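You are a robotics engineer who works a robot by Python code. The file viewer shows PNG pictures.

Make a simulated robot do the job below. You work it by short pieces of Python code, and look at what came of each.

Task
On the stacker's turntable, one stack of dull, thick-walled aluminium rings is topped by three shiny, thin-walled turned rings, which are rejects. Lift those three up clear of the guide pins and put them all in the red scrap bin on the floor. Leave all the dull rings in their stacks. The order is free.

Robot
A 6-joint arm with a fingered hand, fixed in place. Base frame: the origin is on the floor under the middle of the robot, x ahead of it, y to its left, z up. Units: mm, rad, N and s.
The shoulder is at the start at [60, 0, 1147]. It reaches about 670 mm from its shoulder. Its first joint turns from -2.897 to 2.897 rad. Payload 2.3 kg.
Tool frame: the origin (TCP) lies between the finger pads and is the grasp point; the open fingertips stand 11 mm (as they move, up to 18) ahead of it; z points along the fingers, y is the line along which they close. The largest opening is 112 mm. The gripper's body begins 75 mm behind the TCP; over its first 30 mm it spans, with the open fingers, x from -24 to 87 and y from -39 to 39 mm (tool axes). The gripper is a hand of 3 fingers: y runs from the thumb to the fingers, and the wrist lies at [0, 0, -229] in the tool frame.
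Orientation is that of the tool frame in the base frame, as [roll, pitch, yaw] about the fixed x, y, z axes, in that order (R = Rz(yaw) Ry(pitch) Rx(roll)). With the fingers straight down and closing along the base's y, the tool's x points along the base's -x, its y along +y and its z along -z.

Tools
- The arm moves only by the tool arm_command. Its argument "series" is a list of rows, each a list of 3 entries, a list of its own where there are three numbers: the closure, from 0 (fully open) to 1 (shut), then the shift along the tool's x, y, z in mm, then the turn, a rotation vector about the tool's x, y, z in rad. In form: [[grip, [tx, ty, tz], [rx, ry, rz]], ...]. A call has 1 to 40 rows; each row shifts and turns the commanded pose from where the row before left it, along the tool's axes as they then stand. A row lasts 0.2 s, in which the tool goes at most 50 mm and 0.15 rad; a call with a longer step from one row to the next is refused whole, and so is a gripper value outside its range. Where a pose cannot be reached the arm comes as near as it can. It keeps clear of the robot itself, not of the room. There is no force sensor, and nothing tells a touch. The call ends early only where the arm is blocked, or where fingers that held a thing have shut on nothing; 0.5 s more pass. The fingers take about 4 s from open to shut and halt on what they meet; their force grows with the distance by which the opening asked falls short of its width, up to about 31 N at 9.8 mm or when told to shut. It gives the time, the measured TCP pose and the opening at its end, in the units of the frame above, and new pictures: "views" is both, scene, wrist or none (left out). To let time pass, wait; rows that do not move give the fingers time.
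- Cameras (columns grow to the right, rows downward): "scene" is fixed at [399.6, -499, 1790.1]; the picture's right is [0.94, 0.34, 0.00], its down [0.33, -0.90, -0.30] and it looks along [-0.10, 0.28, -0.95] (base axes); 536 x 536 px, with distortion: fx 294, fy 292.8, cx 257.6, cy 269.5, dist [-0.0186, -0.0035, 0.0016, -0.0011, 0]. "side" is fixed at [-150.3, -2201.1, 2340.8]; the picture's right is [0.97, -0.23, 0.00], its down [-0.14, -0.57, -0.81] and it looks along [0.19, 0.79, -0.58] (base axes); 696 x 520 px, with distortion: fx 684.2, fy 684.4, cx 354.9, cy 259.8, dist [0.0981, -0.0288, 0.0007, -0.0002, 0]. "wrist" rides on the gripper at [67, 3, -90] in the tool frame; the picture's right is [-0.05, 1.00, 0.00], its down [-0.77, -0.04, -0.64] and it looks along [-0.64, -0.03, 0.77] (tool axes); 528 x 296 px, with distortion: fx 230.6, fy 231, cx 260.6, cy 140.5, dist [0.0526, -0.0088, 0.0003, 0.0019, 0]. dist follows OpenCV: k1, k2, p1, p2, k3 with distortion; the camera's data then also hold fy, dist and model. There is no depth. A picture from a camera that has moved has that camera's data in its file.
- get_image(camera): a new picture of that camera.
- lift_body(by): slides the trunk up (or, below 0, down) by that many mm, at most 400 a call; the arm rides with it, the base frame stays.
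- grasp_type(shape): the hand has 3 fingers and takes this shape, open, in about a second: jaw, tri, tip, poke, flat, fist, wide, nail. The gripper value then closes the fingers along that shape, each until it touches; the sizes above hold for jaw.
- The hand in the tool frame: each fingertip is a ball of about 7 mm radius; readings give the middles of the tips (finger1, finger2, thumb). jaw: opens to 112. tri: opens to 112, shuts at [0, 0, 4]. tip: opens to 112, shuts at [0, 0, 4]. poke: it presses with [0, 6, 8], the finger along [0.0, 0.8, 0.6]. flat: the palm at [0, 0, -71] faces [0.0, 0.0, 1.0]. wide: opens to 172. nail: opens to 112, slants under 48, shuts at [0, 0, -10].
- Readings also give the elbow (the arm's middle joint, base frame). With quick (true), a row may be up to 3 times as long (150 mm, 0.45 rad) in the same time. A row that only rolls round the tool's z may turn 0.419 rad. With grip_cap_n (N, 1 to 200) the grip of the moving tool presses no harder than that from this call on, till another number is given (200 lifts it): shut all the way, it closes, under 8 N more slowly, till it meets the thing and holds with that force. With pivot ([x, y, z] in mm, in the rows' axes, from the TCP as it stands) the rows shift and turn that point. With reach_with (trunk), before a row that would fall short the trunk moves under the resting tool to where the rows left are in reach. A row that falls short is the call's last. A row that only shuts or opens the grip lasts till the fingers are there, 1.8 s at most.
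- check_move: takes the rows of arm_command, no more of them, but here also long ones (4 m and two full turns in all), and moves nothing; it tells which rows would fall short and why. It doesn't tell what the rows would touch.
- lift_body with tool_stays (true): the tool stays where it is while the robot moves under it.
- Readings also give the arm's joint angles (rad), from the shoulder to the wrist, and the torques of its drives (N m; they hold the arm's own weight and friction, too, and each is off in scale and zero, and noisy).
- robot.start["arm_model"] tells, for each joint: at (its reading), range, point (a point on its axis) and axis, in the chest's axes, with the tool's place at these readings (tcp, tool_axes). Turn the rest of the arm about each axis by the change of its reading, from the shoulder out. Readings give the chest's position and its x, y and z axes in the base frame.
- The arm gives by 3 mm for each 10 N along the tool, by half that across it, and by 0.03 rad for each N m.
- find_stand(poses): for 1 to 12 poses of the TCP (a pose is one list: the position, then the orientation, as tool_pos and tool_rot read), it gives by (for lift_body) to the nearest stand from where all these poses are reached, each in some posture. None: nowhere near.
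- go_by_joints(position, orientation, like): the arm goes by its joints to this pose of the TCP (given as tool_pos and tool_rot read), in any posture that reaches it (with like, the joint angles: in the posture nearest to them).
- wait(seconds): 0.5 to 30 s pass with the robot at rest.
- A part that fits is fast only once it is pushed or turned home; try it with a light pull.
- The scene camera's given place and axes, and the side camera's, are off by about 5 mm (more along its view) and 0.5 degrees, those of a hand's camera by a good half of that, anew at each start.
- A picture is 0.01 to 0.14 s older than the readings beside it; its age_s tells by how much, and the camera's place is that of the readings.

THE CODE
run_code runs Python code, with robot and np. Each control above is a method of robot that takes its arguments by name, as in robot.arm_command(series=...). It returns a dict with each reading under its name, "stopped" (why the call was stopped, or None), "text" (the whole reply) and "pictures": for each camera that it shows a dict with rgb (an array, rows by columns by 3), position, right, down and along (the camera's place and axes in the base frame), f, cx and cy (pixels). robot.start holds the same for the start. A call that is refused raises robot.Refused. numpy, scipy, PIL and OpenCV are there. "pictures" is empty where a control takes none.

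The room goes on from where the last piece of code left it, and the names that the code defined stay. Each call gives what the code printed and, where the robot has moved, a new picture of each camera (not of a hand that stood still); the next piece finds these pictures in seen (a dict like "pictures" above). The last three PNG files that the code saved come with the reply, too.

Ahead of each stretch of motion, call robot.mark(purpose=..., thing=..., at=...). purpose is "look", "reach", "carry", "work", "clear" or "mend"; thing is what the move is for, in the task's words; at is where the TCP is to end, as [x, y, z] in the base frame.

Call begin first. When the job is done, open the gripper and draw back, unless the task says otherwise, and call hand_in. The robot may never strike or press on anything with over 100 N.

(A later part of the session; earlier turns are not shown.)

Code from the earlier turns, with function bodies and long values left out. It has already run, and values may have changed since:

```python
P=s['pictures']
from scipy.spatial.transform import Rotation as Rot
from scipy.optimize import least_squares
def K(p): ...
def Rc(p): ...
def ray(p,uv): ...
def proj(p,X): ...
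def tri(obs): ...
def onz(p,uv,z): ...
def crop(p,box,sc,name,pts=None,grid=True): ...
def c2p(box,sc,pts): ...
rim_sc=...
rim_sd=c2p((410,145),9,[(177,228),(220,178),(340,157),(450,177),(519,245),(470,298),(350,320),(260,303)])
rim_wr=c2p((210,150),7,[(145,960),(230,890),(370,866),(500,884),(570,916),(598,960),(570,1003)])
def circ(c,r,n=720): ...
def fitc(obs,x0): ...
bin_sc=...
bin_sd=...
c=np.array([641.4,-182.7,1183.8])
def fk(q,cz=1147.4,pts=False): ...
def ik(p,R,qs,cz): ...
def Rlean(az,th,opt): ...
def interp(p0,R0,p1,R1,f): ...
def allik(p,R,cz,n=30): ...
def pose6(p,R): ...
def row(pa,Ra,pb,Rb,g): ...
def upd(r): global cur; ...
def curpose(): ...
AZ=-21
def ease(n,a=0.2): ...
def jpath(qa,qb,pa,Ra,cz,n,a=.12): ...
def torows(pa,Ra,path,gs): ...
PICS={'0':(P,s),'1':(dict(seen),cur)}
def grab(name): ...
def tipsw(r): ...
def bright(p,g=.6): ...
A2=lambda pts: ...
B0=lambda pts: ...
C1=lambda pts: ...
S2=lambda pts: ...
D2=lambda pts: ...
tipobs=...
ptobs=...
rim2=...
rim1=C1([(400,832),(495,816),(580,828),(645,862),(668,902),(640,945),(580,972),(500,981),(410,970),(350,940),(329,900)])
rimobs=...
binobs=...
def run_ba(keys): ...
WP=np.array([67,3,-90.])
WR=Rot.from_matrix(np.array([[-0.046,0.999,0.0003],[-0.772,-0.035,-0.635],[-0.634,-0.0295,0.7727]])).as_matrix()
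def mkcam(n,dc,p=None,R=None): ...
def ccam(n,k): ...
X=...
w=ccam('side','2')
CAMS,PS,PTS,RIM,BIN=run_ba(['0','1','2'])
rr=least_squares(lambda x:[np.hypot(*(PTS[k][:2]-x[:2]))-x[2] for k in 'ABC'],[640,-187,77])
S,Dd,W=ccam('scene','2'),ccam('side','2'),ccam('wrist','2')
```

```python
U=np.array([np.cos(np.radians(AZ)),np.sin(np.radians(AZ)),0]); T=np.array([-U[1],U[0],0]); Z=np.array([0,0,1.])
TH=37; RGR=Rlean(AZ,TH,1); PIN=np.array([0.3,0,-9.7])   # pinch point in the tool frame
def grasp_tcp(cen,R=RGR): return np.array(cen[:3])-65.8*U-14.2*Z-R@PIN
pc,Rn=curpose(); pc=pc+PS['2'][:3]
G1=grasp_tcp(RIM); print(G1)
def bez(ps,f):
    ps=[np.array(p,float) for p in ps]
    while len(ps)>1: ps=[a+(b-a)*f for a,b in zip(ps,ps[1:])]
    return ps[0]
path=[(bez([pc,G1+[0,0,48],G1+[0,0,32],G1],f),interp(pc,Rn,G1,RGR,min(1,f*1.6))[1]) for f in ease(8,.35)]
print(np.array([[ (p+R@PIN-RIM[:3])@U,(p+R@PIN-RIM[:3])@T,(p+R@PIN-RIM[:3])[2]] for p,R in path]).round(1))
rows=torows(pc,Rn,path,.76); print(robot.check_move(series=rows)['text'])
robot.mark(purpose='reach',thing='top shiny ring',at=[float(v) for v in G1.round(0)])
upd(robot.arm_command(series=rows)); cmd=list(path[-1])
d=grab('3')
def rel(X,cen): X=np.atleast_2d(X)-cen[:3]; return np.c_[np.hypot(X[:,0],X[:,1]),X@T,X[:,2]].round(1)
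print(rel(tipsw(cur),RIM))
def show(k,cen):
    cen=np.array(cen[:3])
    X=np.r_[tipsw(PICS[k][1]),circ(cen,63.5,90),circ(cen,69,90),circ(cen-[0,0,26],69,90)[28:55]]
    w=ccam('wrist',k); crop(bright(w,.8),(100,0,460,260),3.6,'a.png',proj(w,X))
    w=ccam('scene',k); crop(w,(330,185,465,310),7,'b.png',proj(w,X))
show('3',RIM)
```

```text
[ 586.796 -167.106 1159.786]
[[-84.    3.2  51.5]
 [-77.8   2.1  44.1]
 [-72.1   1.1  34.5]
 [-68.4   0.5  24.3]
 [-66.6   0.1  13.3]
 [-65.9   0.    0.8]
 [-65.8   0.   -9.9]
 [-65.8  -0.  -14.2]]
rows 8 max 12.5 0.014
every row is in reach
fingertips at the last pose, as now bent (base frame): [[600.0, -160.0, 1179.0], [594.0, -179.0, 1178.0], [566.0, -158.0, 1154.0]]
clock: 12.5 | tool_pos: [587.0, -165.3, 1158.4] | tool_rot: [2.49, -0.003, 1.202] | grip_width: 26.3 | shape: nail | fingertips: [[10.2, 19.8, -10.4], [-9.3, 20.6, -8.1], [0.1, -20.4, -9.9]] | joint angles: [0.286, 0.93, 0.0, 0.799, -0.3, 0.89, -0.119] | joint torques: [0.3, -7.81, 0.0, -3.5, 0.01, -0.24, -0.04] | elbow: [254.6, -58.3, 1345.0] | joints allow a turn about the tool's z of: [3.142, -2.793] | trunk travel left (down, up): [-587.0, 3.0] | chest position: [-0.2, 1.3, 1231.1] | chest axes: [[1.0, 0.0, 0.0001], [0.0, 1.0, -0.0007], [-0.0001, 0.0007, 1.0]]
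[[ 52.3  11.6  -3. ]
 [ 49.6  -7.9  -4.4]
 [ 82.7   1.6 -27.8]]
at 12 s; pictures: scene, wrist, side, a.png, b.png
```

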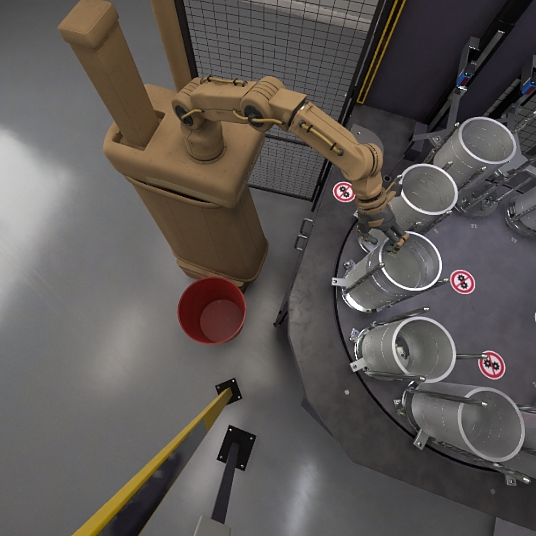

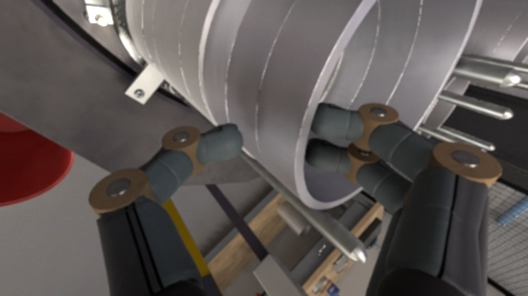

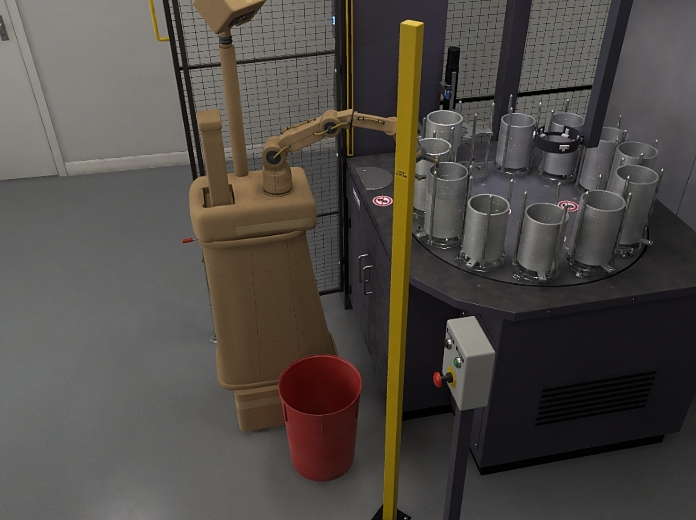

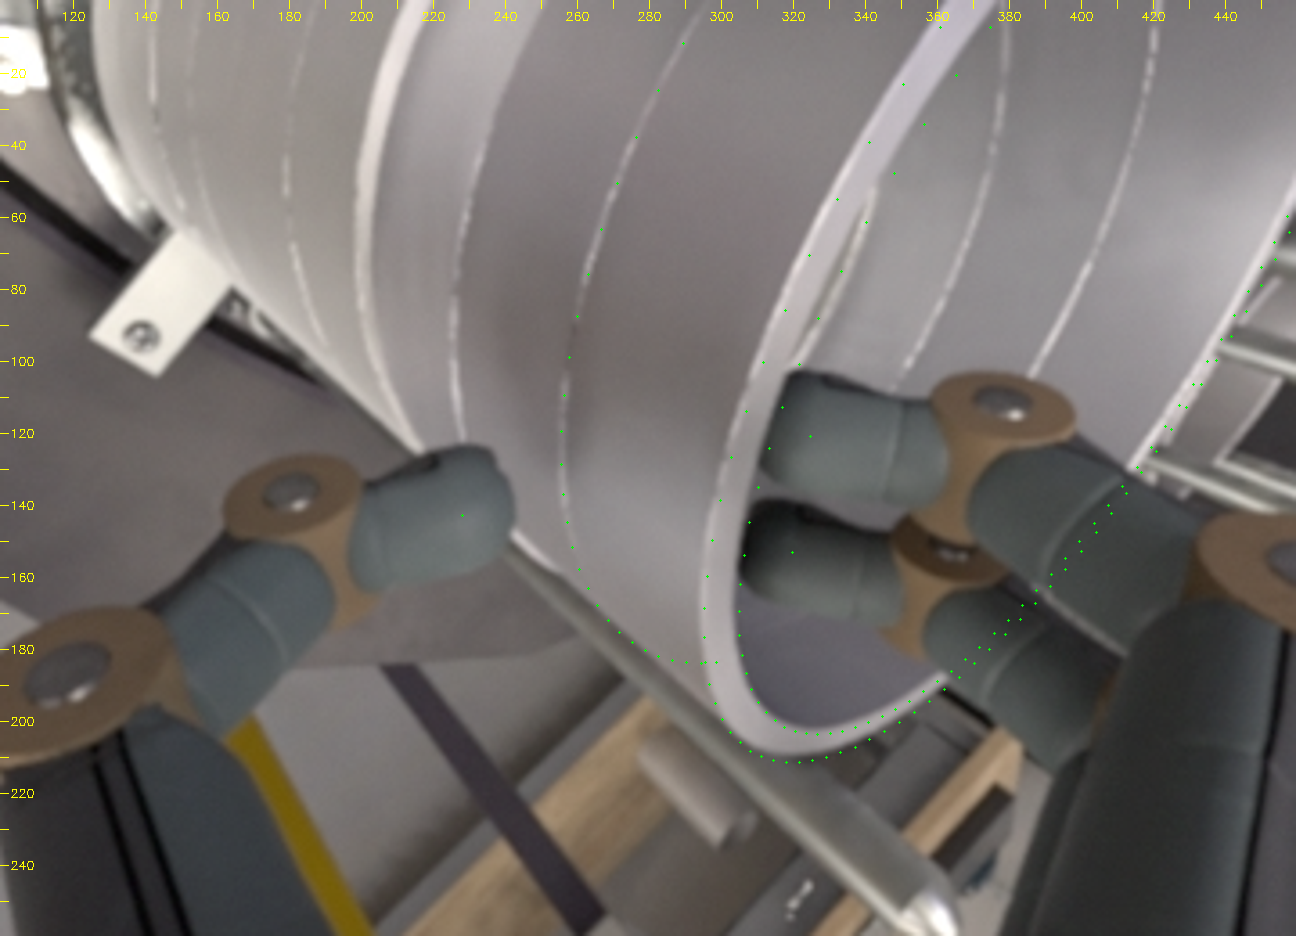

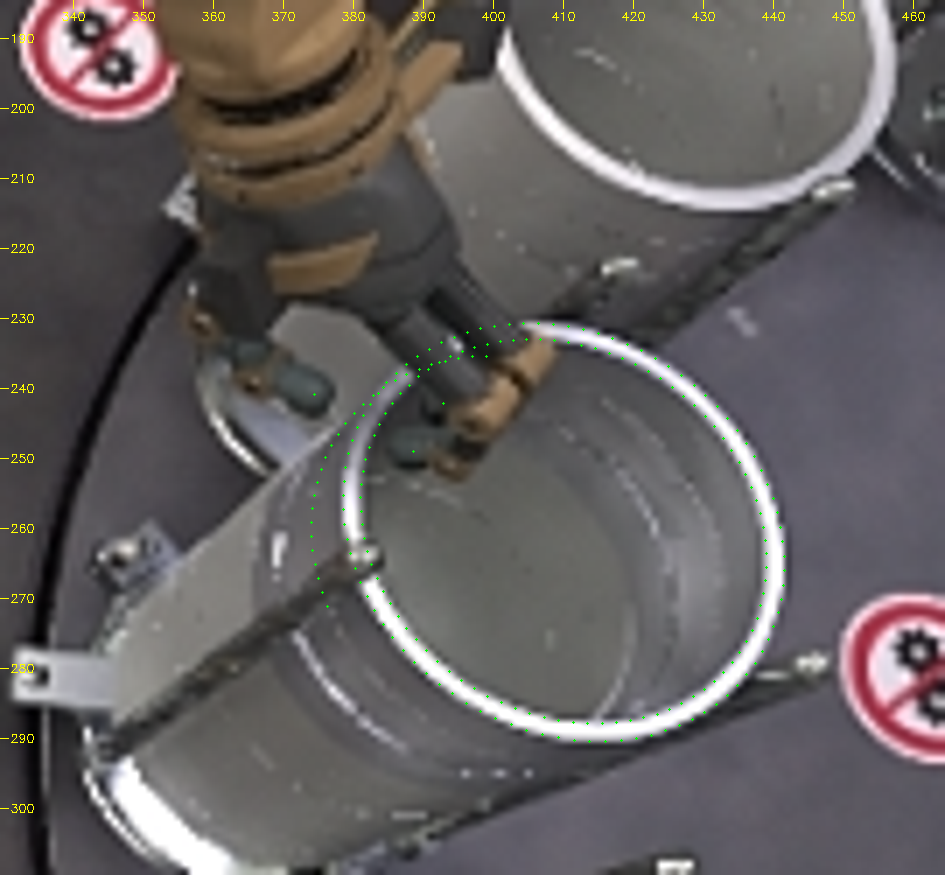

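```python
upd(robot.arm_command(series=[[1.0,[0,0,0],[0,0,0]]],grip_cap_n=11))
d=grab('4'); print(rel(tipsw(cur),RIM)); show('4',RIM)
```

```text
clock: 14.4 | tool_pos: [587.1, -165.6, 1157.9] | tool_rot: [2.492, -0.003, 1.202] | grip_width: 5.8 | shape: nail | fingertips: [[9.4, 7.7, -9.3], [-10.3, 8.8, -9.6], [0.2, -11.4, -10.5]] | joint angles: [0.286, 0.932, 0.0, 0.796, -0.3, 0.894, -0.12] | joint torques: [0.03, -8.75, -0.08, -3.9, -0.01, -0.46, -0.01] | elbow: [252.8, -57.6, 1339.6] | joints allow a turn about the tool's z of: [3.142, -2.793] | trunk travel left (down, up): [-587.0, 3.0] | chest position: [0.0, 1.2, 1231.1] | chest axes: [[1.0, 0.0, -0.0001], [0.0, 1.0, -0.0007], [0.0001, 0.0007, 1.0]]
[[ 60.6  10.6 -11.7]
 [ 59.7  -9.1 -10.9]
 [ 75.7   1.4 -22.4]]
at 14 s; pictures: scene, wrist, side, a.png, b.png
```

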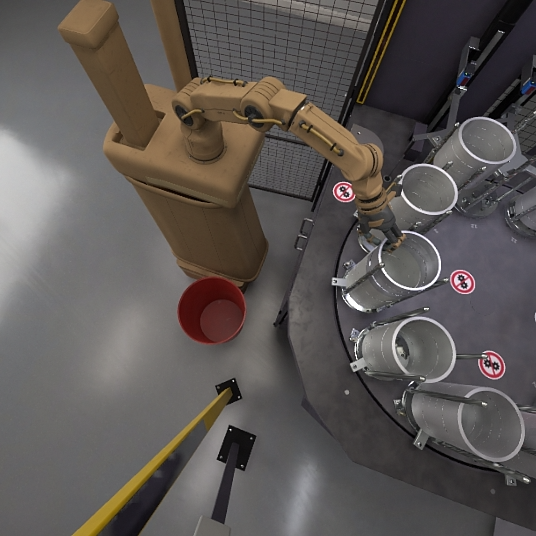

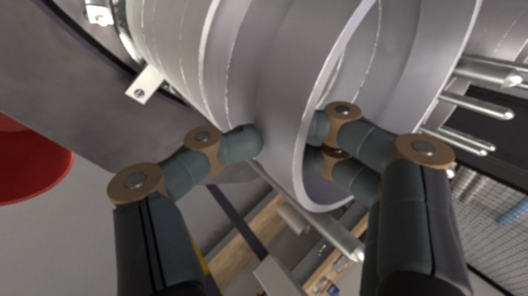

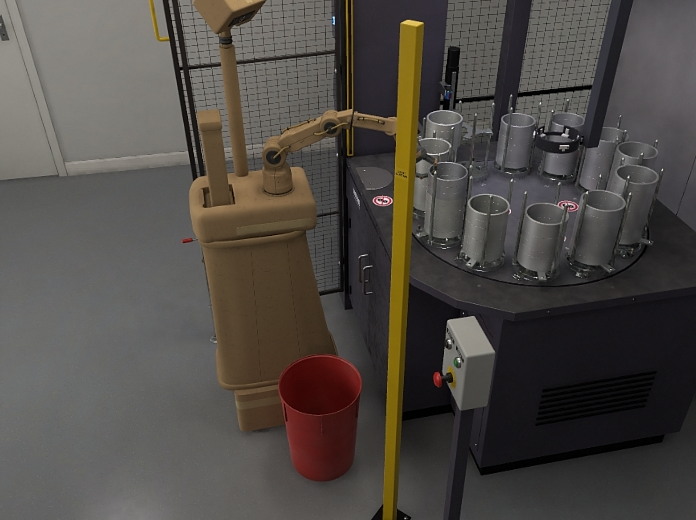

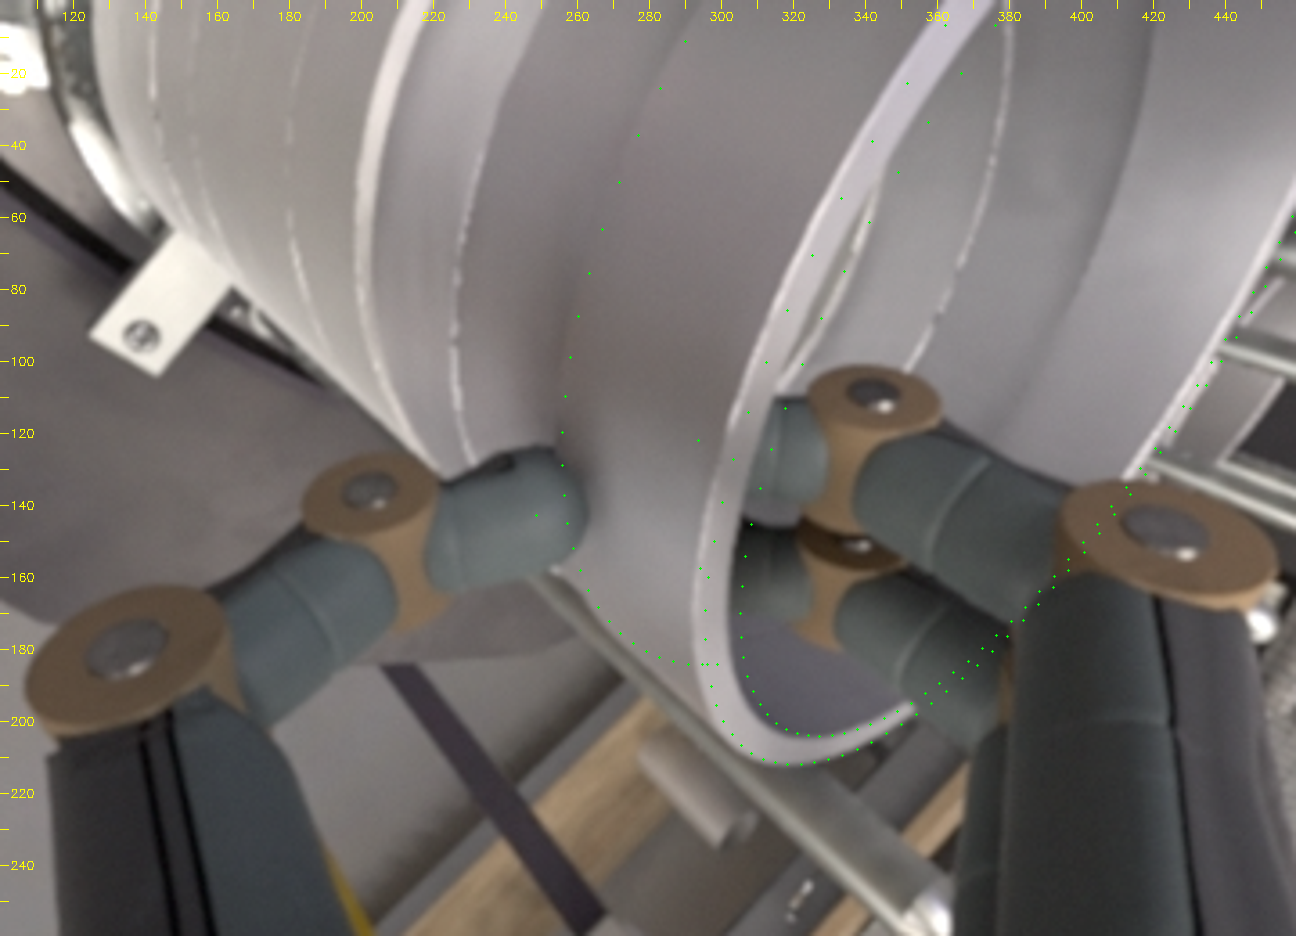

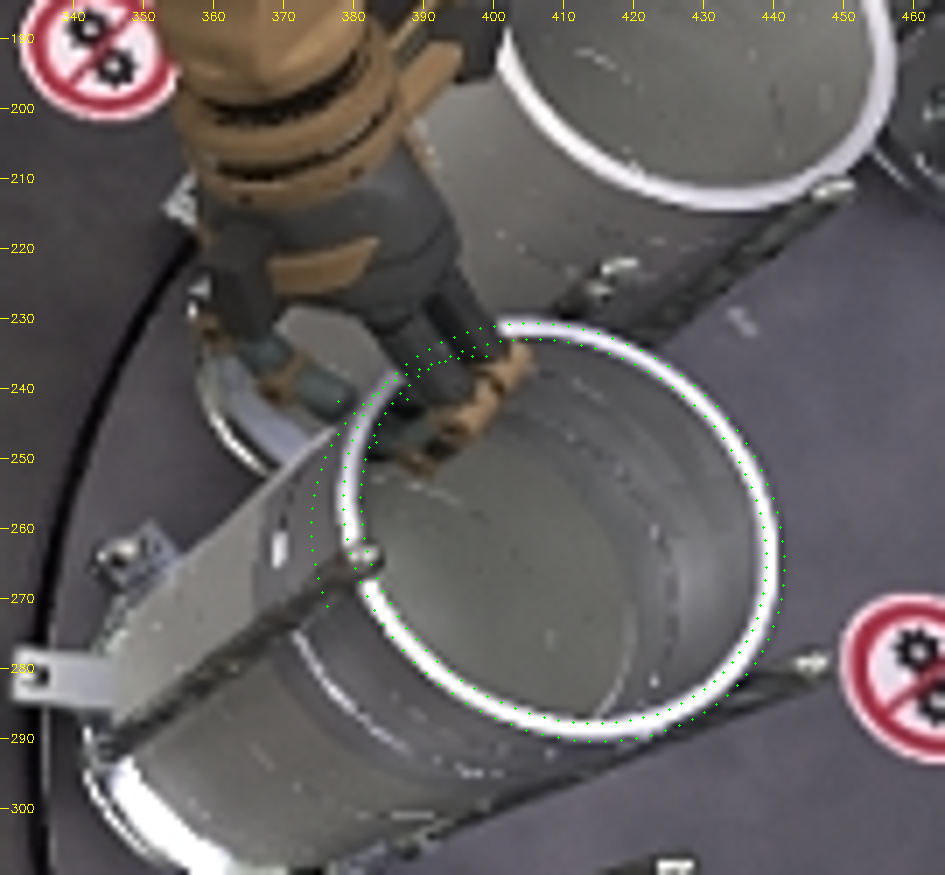

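```python
robot.mark(purpose='carry',thing='top shiny ring',at=[118,-315,380])
pa,Ra=cmd
path=[(pa+Z*20*f,Ra) for f in ease(5,.4)]
rows=torows(pa,Ra,path,1.0); print(robot.check_move(series=rows)['text'])
upd(robot.arm_command(series=rows)); cmd=list(path[-1])
d=grab('5'); cen=RIM[:3]+Z*20-1.5*U; print(rel(tipsw(cur),cen)); show('5',cen)
crop(d['side'],(400,130,490,220),9,'c.png')
```

```text
rows 5 max 5.5 0.0
every row is in reach
fingertips at the last pose, as now bent (base frame): [[591.0, -157.0, 1192.0], [586.0, -176.0, 1191.0], [572.0, -161.0, 1180.0]]
clock: 15.7 | tool_pos: [587.1, -166.4, 1179.0] | tool_rot: [2.496, -0.002, 1.204] | grip_width: 5.6 | shape: nail | fingertips: [[9.4, 7.7, -9.3], [-10.3, 8.8, -9.6], [0.2, -11.4, -10.5]] | joint angles: [0.288, 0.946, 0.0, 0.674, -0.333, 1.028, -0.175] | joint torques: [-0.16, -9.08, -0.06, -3.94, -0.05, -0.56, 0.01] | elbow: [255.7, -59.3, 1344.4] | joints allow a turn about the tool's z of: [3.142, -2.793] | trunk travel left (down, up): [-587.0, 3.0] | chest position: [0.1, 1.2, 1231.1] | chest axes: [[1.0, 0.0, -0.0002], [0.0, 1.0, -0.0007], [0.0002, 0.0007, 1.0]]
[[ 58.7   9.8 -10.7]
 [ 58.   -9.9  -9.8]
 [ 73.9   0.7 -21.2]]
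at 16 s; pictures: scene, wrist, side, a.png, b.png, c.png
```

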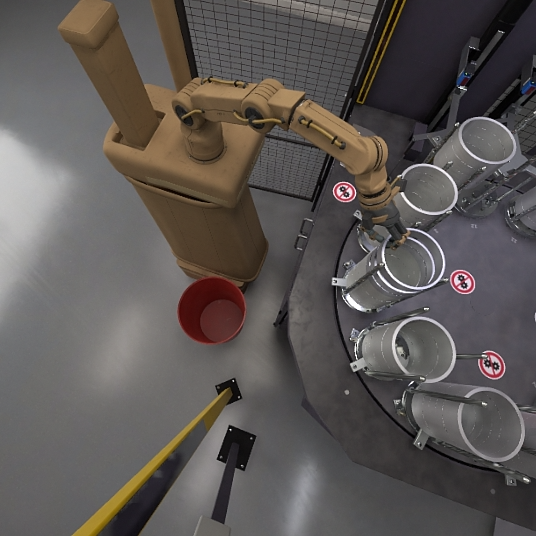

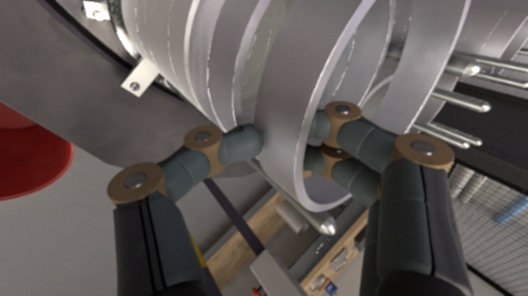

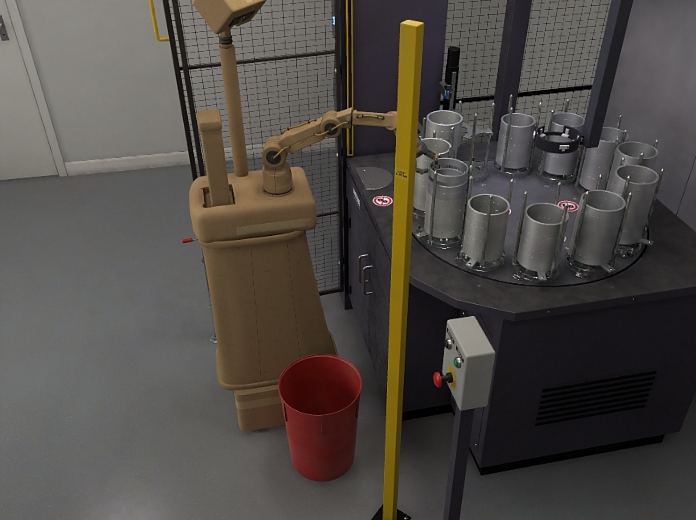

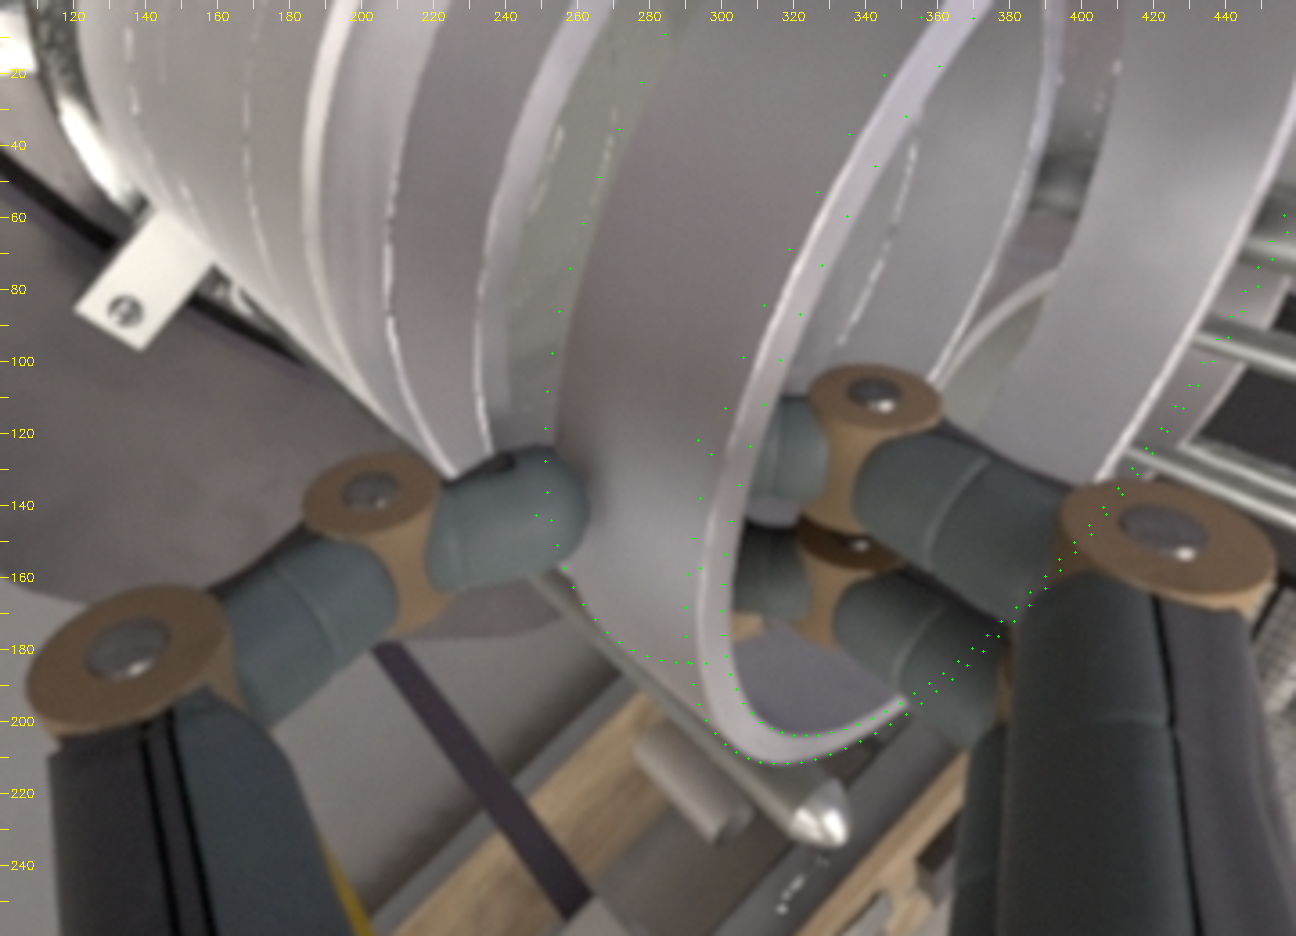

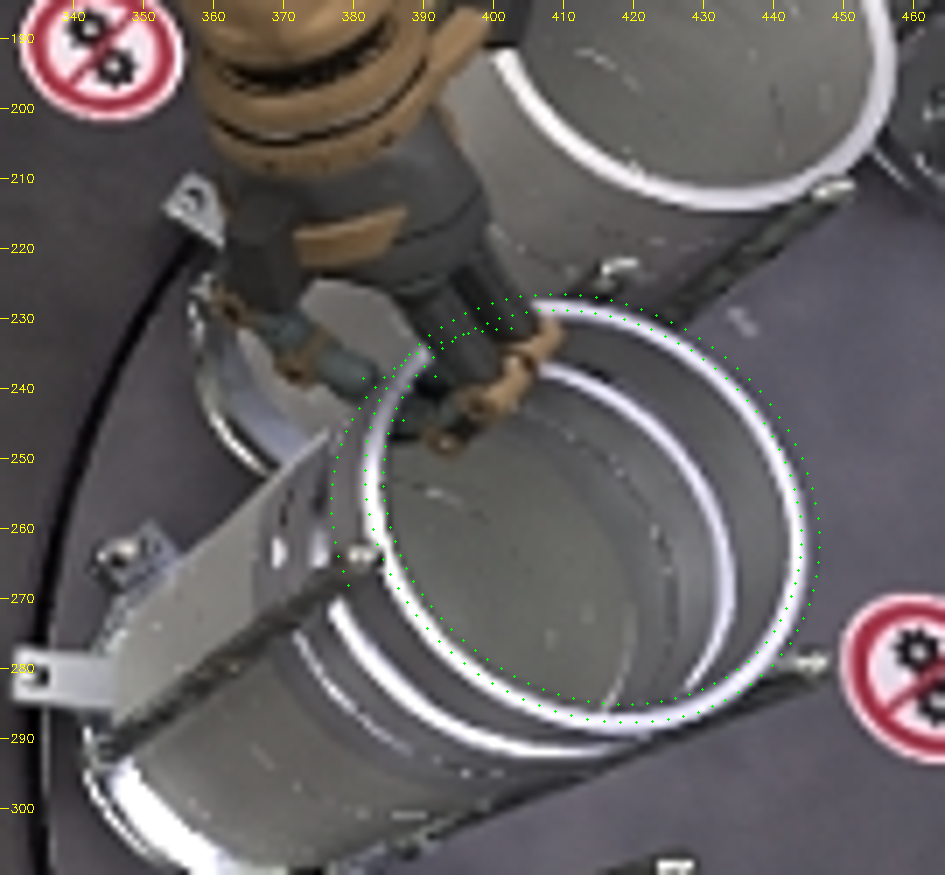

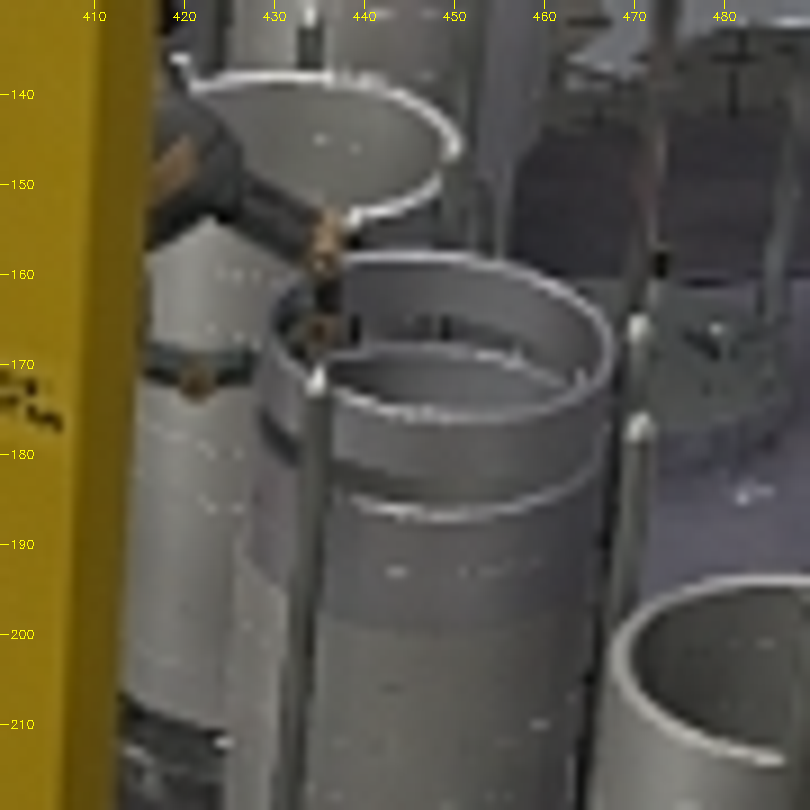

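```python
pa,Ra=cmd; pin0=pa+Ra@PIN; print(pin0)
path=[]
for f in ease(9,.25):
    z=pin0[2]+(1243-pin0[2])*f; R=Rlean(AZ,np.interp(z,[1187,1205,1243],[37,40.5,43]),1)
    path.append((np.r_[pin0[:2],z]-R@PIN,R))
rows=torows(pa,Ra,path,1.0); ck=robot.check_move(series=rows)['text']; print(ck)
if ck.startswith('every'):
    upd(robot.arm_command(series=rows)); cmd=list(path[-1])
    d=grab('6'); cen=RIM[:3]+Z*(1243-1167.5)-1.5*U; print(rel(tipsw(cur),cen)); show('6',cen)
    crop(d['side'],(400,120,490,210),9,'c.png')
```

```text
[ 581.453 -164.734 1187.533]
rows 9 max 7.6 0.025
every row is in reach
fingertips at the last pose, as now bent (base frame): [[591.0, -157.0, 1248.0], [585.0, -176.0, 1248.0], [573.0, -161.0, 1235.0]]
clock: 17.9 | tool_pos: [585.5, -166.7, 1234.4] | tool_rot: [2.396, -0.001, 1.204] | grip_width: 4.9 | shape: nail | fingertips: [[9.4, 7.7, -9.3], [-10.0, 8.2, -10.3], [0.2, -11.4, -10.5]] | joint angles: [0.284, 0.815, 0.0, 0.726, -0.34, 1.004, -0.161] | joint torques: [0.02, -9.08, -0.08, -3.74, -0.02, -0.64, 0.02] | elbow: [238.9, -54.9, 1363.9] | joints allow a turn about the tool's z of: [3.142, -2.793] | trunk travel left (down, up): [-587.0, 3.0] | chest position: [0.1, 1.2, 1231.1] | chest axes: [[1.0, 0.0, -0.0002], [0.0, 1.0, -0.0007], [0.0002, 0.0007, 1.0]]
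[[ 61.1   9.  -10.8]
 [ 61.7 -10.4  -9.7]
 [ 75.3  -0.2 -22.9]]
at 18 s; pictures: scene, wrist, side, a.png, b.png, c.png
```

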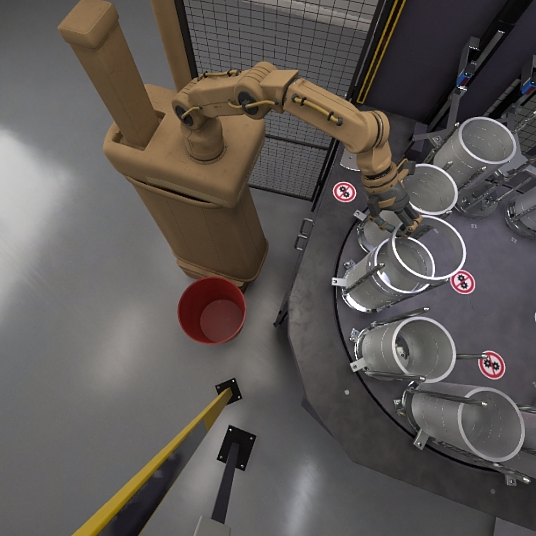

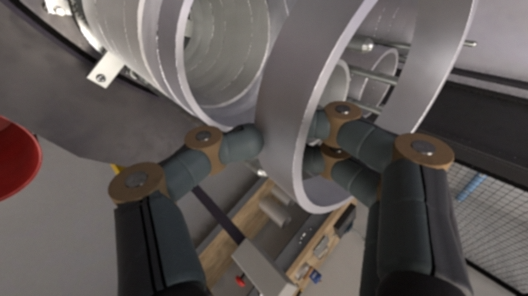

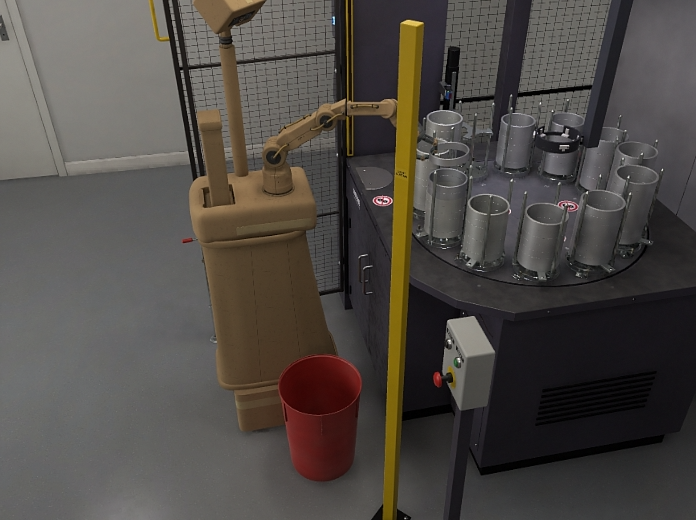

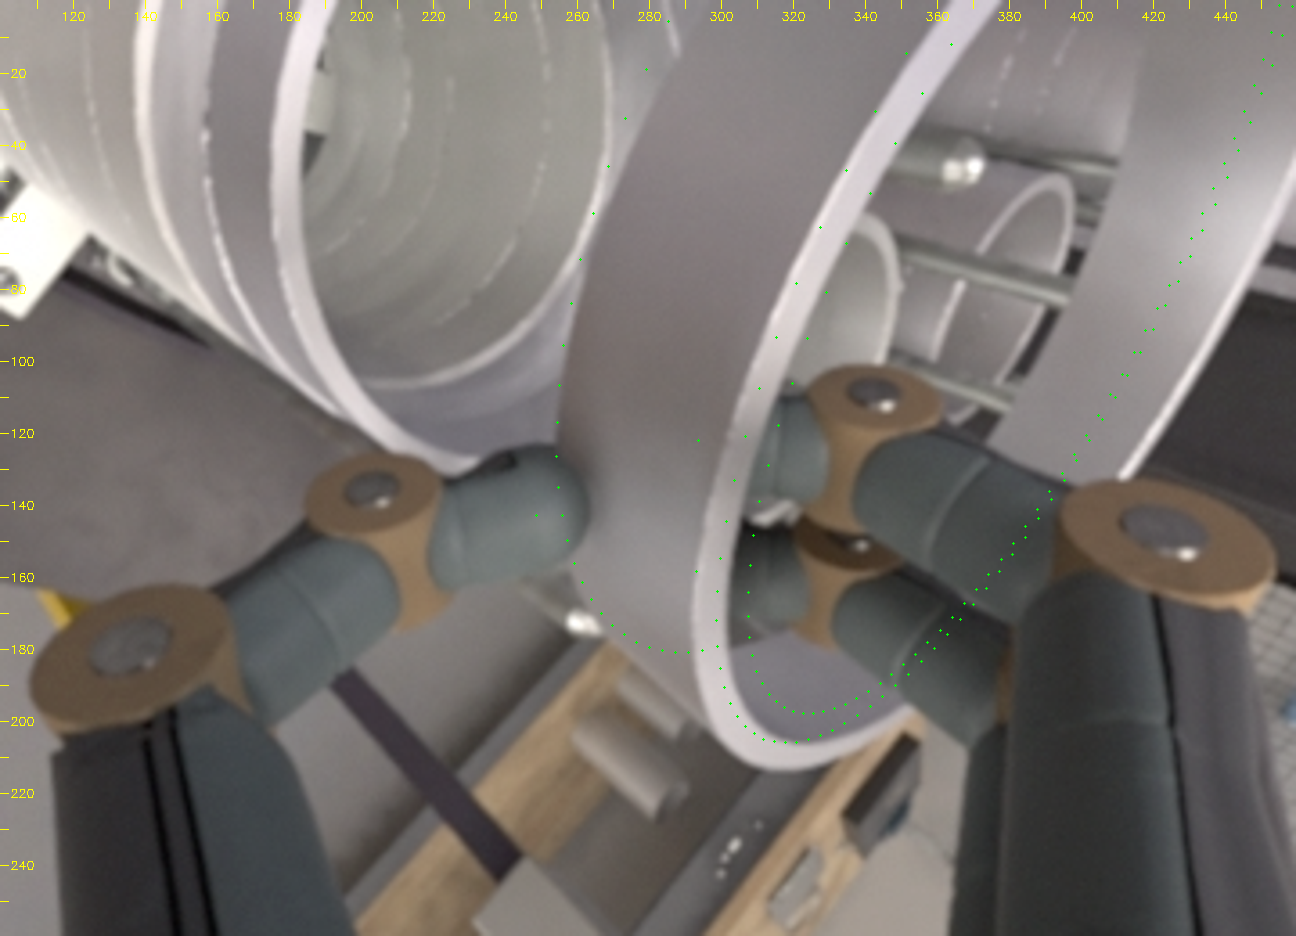

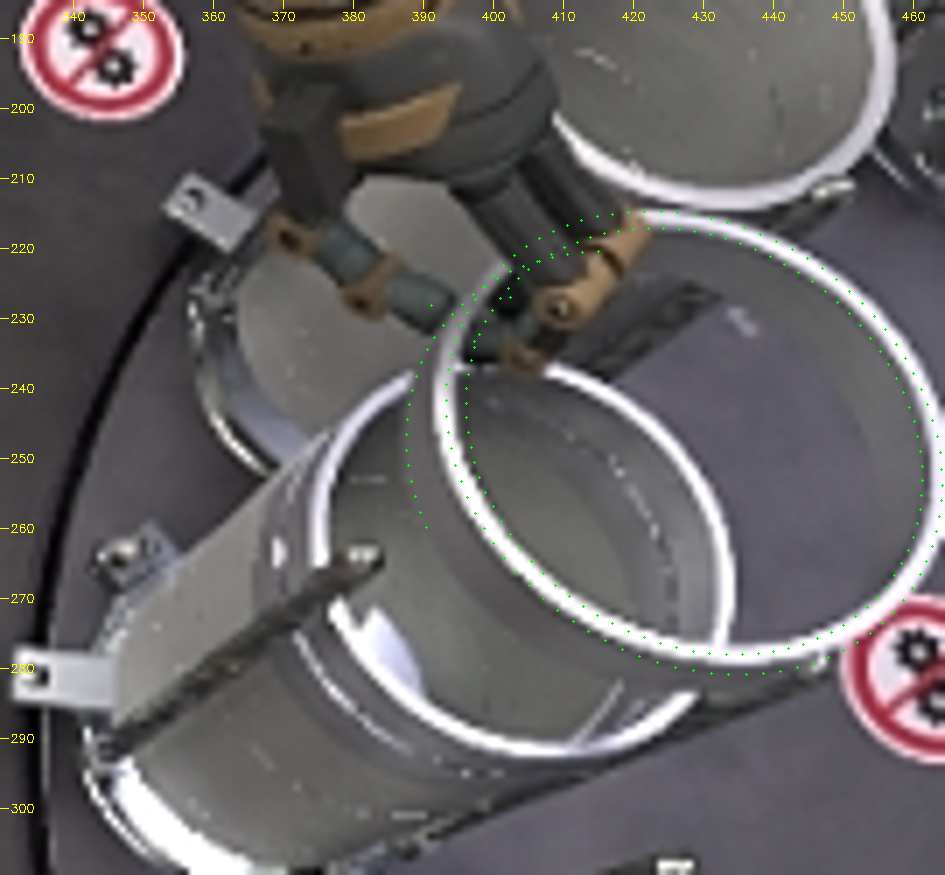

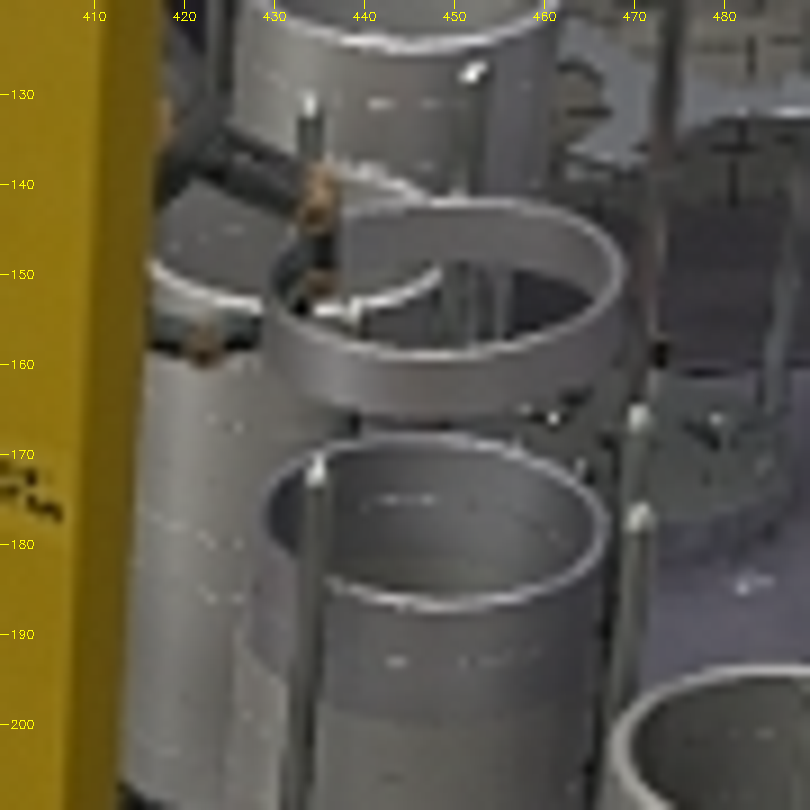

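```python
from scipy.interpolate import PchipInterpolator
SH=np.array([61.,.5])
def cyl2pose(v):
    r,az,z,th,taz=v; R=Rlean(taz,th,1); a=np.radians(az)
    return np.array([SH[0]+r*np.cos(a),SH[1]+r*np.sin(a),z])-R@PIN,R
def pin2cyl(p,th,taz): v=p[:2]-SH; return [np.hypot(*v),np.degrees(np.arctan2(v[1],v[0])),p[2],th,taz]
def spath(keys,vmax,acc=7.):
    keys=np.array(keys,float); ps=np.array([cyl2pose(k)[0] for k in keys])
    sk=np.r_[0,np.cumsum(np.linalg.norm(np.diff(ps,axis=0),axis=1))]; sp=PchipInterpolator(sk,keys)
    ss=np.linspace(0,sk[-1],1500); pp=np.array([cyl2pose(k)[0] for k in sp(ss)]); ds=np.linalg.norm(np.diff(pp,axis=0),axis=1)
    v=np.interp(ss,sk,np.broadcast_to(vmax,len(sk))).astype(float); v[0]=v[-1]=0
    for i in range(1,len(v)): v[i]=min(v[i],np.sqrt(v[i-1]**2+2*acc*ds[i-1]))
    for i in range(len(v)-2,-1,-1): v[i]=min(v[i],np.sqrt(v[i+1]**2+2*acc*ds[i]))
    t=np.r_[0,np.cumsum(2*ds/(v[1:]+v[:-1]))]; n=int(np.ceil(t[-1]))
    return [cyl2pose(sp(np.interp(t[-1]*(i+1)/n,t,ss))) for i in range(n)]
ARC=[[515,-22,1258,42.5,-25],[462,-33,1252,39,-35],[405,-52,1190,30,-53],[355,-70,1050,16,-70],[325,-78,900,6,-78],[316,-79.7,770,3,-79.7]]
ringT=np.r_[circ([0,0,0],69,36),circ([0,0,-26],69,36)]; ringT=(ringT-grasp_tcp([0,0,0]))@RGR
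pinsxy=[PTS[k] for k in 'ABCD']+[onz(S,(423,378.5),1208)]
def clearance(path):
    q=np.array(cur['joint angles']); 
    for p,R in path:
        X=p+ringT@R.T; q,e=ik(p,R,q,cur['chest position'][2])
        dm=min(np.hypot(np.hypot(X[:,0]-k[0],X[:,1]-k[1]),np.maximum(0,X[:,2]-1207)).min()-6 for k in pinsxy)
        dt=np.hypot(np.maximum(0,420-X[:,0]),np.maximum(0,X[:,2]-900)).min()
        print(p.round(0),'pin',round(dm),'table',round(dt),q.round(2),round(e,1))
pa,Ra=cmd
path=spath([pin2cyl(pa+Ra@PIN,43,AZ)]+ARC,44)
clearance(path[::2]); print('ring centre',(path[-1][0]+ringT.mean(0)@path[-1][1].T).round(0))
rows=torows(pa,Ra,path,1.0); ck=robot.check_move(series=rows)['text']; print(ck)
```

```text
[ 585. -169. 1237.] pin 23 table 332 [ 0.29  0.8   0.    0.73 -0.34  1.   -0.16] 0.0
[ 563. -183. 1247.] pin 37 table 342 [ 0.33  0.69  0.    0.9  -0.33  0.95 -0.14] 0.0
[ 517. -214. 1250.] pin 66 table 345 [ 0.42  0.52  0.    1.17 -0.29  0.85 -0.12] 0.0
[ 448. -258. 1244.] pin 42 table 339 [ 0.57  0.37  0.    1.4  -0.26  0.82 -0.13] 0.0
[ 376. -299. 1218.] pin 118 table 308 [ 0.75  0.29  0.    1.59 -0.24  0.77 -0.14] 0.0
[ 304. -325. 1175.] pin 203 table 256 [ 0.92  0.28  0.    1.75 -0.2   0.69 -0.14] 0.0
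[ 239. -337. 1118.] pin 274 table 207 [ 1.08  0.35  0.    1.88 -0.16  0.58 -0.13] 0.0
[ 187. -336. 1047.] pin 328 table 183 [ 1.21  0.52  0.    1.95 -0.11  0.44 -0.1 ] 0.0
[ 149. -327.  969.] pin 364 table 191 [ 1.3   0.78  0.    1.93 -0.07  0.29 -0.07] 0.0
[ 128. -318.  885.] pin 385 table 210 [ 1.36  1.1   0.    1.78 -0.05  0.19 -0.04] 0.0
[ 120. -313.  816.] pin 392 table 220 [ 1.38  1.38  0.    1.55 -0.04  0.16 -0.04] 0.0
[ 117. -311.  774.] pin 394 table 222 [ 1.39  1.56  0.    1.36 -0.04  0.19 -0.05] 0.0
[ 117. -311.  760.] pin 394 table 223 [ 1.39  1.63  0.    1.28 -0.05  0.21 -0.05] 0.0
ring centre [ 127. -365.  734.]
rows 25 max 43.9 0.094
every row is in reach
fingertips at the last pose, as now bent (base frame): [[129.0, -316.0, 769.0], [109.0, -320.0, 769.0], [116.0, -298.0, 769.0]]
at 18 s; pictures: scene, wrist, side
```

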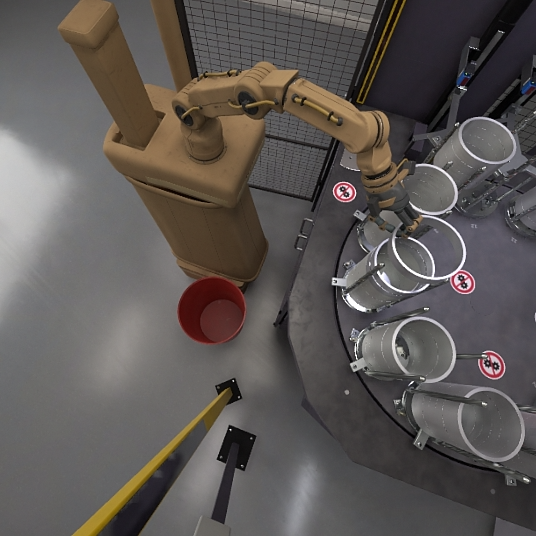

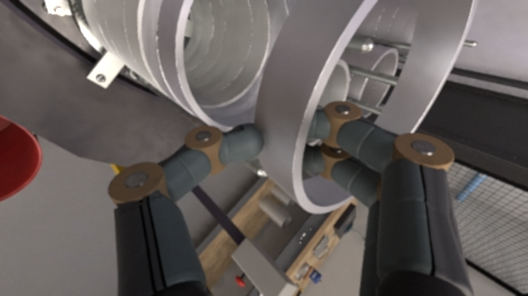

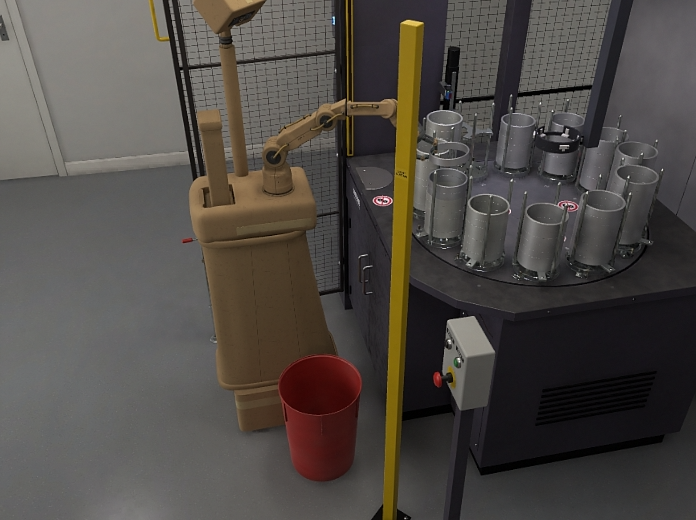

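```python
ARC=[[515,-22,1258,42.5,-25],[462,-33,1252,39,-35],[405,-52,1190,30,-53],[355,-70,1050,14,-70],[325,-78,900,3,-78],[317,-79.7,750,0,-79.7]]
path=spath([pin2cyl(pa+Ra@PIN,43,AZ)]+ARC,44)
rows=torows(pa,Ra,path,1.0); ck=robot.check_move(series=rows)['text']; print(ck)
if ck.startswith('every'):
    robot.mark(purpose='carry',thing='top shiny ring to the red scrap bin',at=[118,-311,340])
    upd(robot.arm_command(series=rows)); cmd=list(path[-1])
```

```text
rows 26 max 42.9 0.094
every row is in reach
fingertips at the last pose, as now bent (base frame): [[130.0, -317.0, 749.0], [110.0, -321.0, 749.0], [116.0, -299.0, 750.0]]
clock: 24.0 | tool_pos: [119.0, -312.9, 740.2] | tool_rot: [-3.136, -0.003, 0.185] | grip_width: 4.8 | shape: nail | fingertips: [[9.7, 6.9, -9.9], [-10.0, 8.2, -10.3], [0.2, -11.4, -10.5]] | joint angles: [1.382, 1.772, 0.0, 1.019, -0.098, 0.412, -0.106] | joint torques: [-0.26, -7.15, -0.08, -1.62, 0.04, -0.13, 0.01] | elbow: [101.0, -213.2, 1157.3] | joints allow a turn about the tool's z of: [3.142, -2.793] | trunk travel left (down, up): [-587.0, 3.0] | chest position: [-0.3, -0.1, 1230.5] | chest axes: [[1.0, 0.0, 0.001], [0.0, 1.0, 0.0002], [-0.001, -0.0002, 1.0]]
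at 24 s; pictures: scene, wrist, side
```

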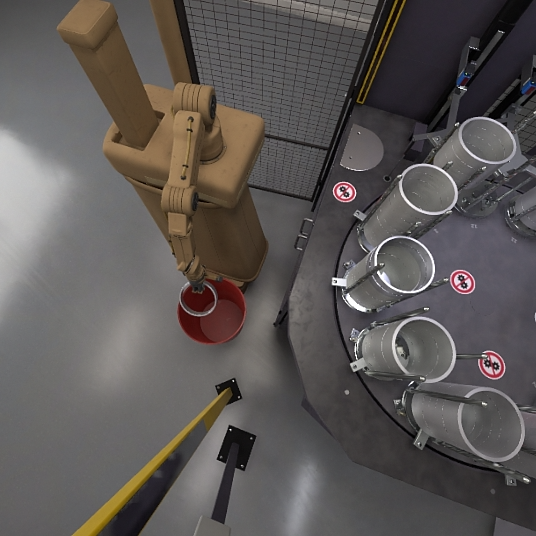

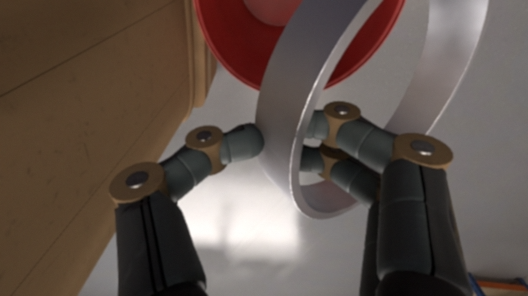

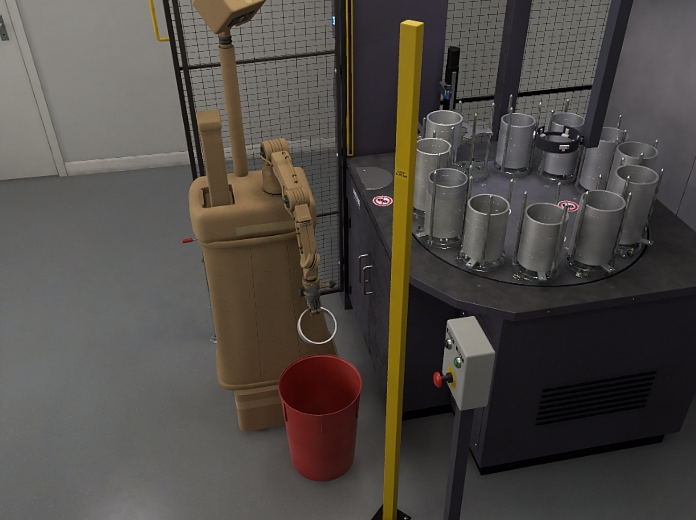

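```python
d=grab('7')
upd(robot.lift_body(by=-400))
```

```text
clock: 29.4 | tool_pos: [119.9, -311.6, 340.5] | tool_rot: [-3.136, -0.003, 0.185] | grip_width: 4.7 | shape: nail | fingertips: [[9.7, 6.9, -9.9], [-10.0, 8.2, -10.3], [0.2, -11.4, -10.5]] | joint angles: [1.381, 1.777, 0.0, 1.014, -0.098, 0.414, -0.106] | joint torques: [0.33, -7.93, 0.0, -1.59, 0.07, -0.09, -0.06] | elbow: [101.2, -212.0, 757.8] | trunk travel left (down, up): [-187.0, 403.0] | chest position: [-1.6, 0.1, 833.5] | chest axes: [[1.0, 0.0, 0.001], [0.0, 1.0, 0.0002], [-0.001, -0.0002, 1.0]]
at 29 s; pictures: scene, wrist, side
```

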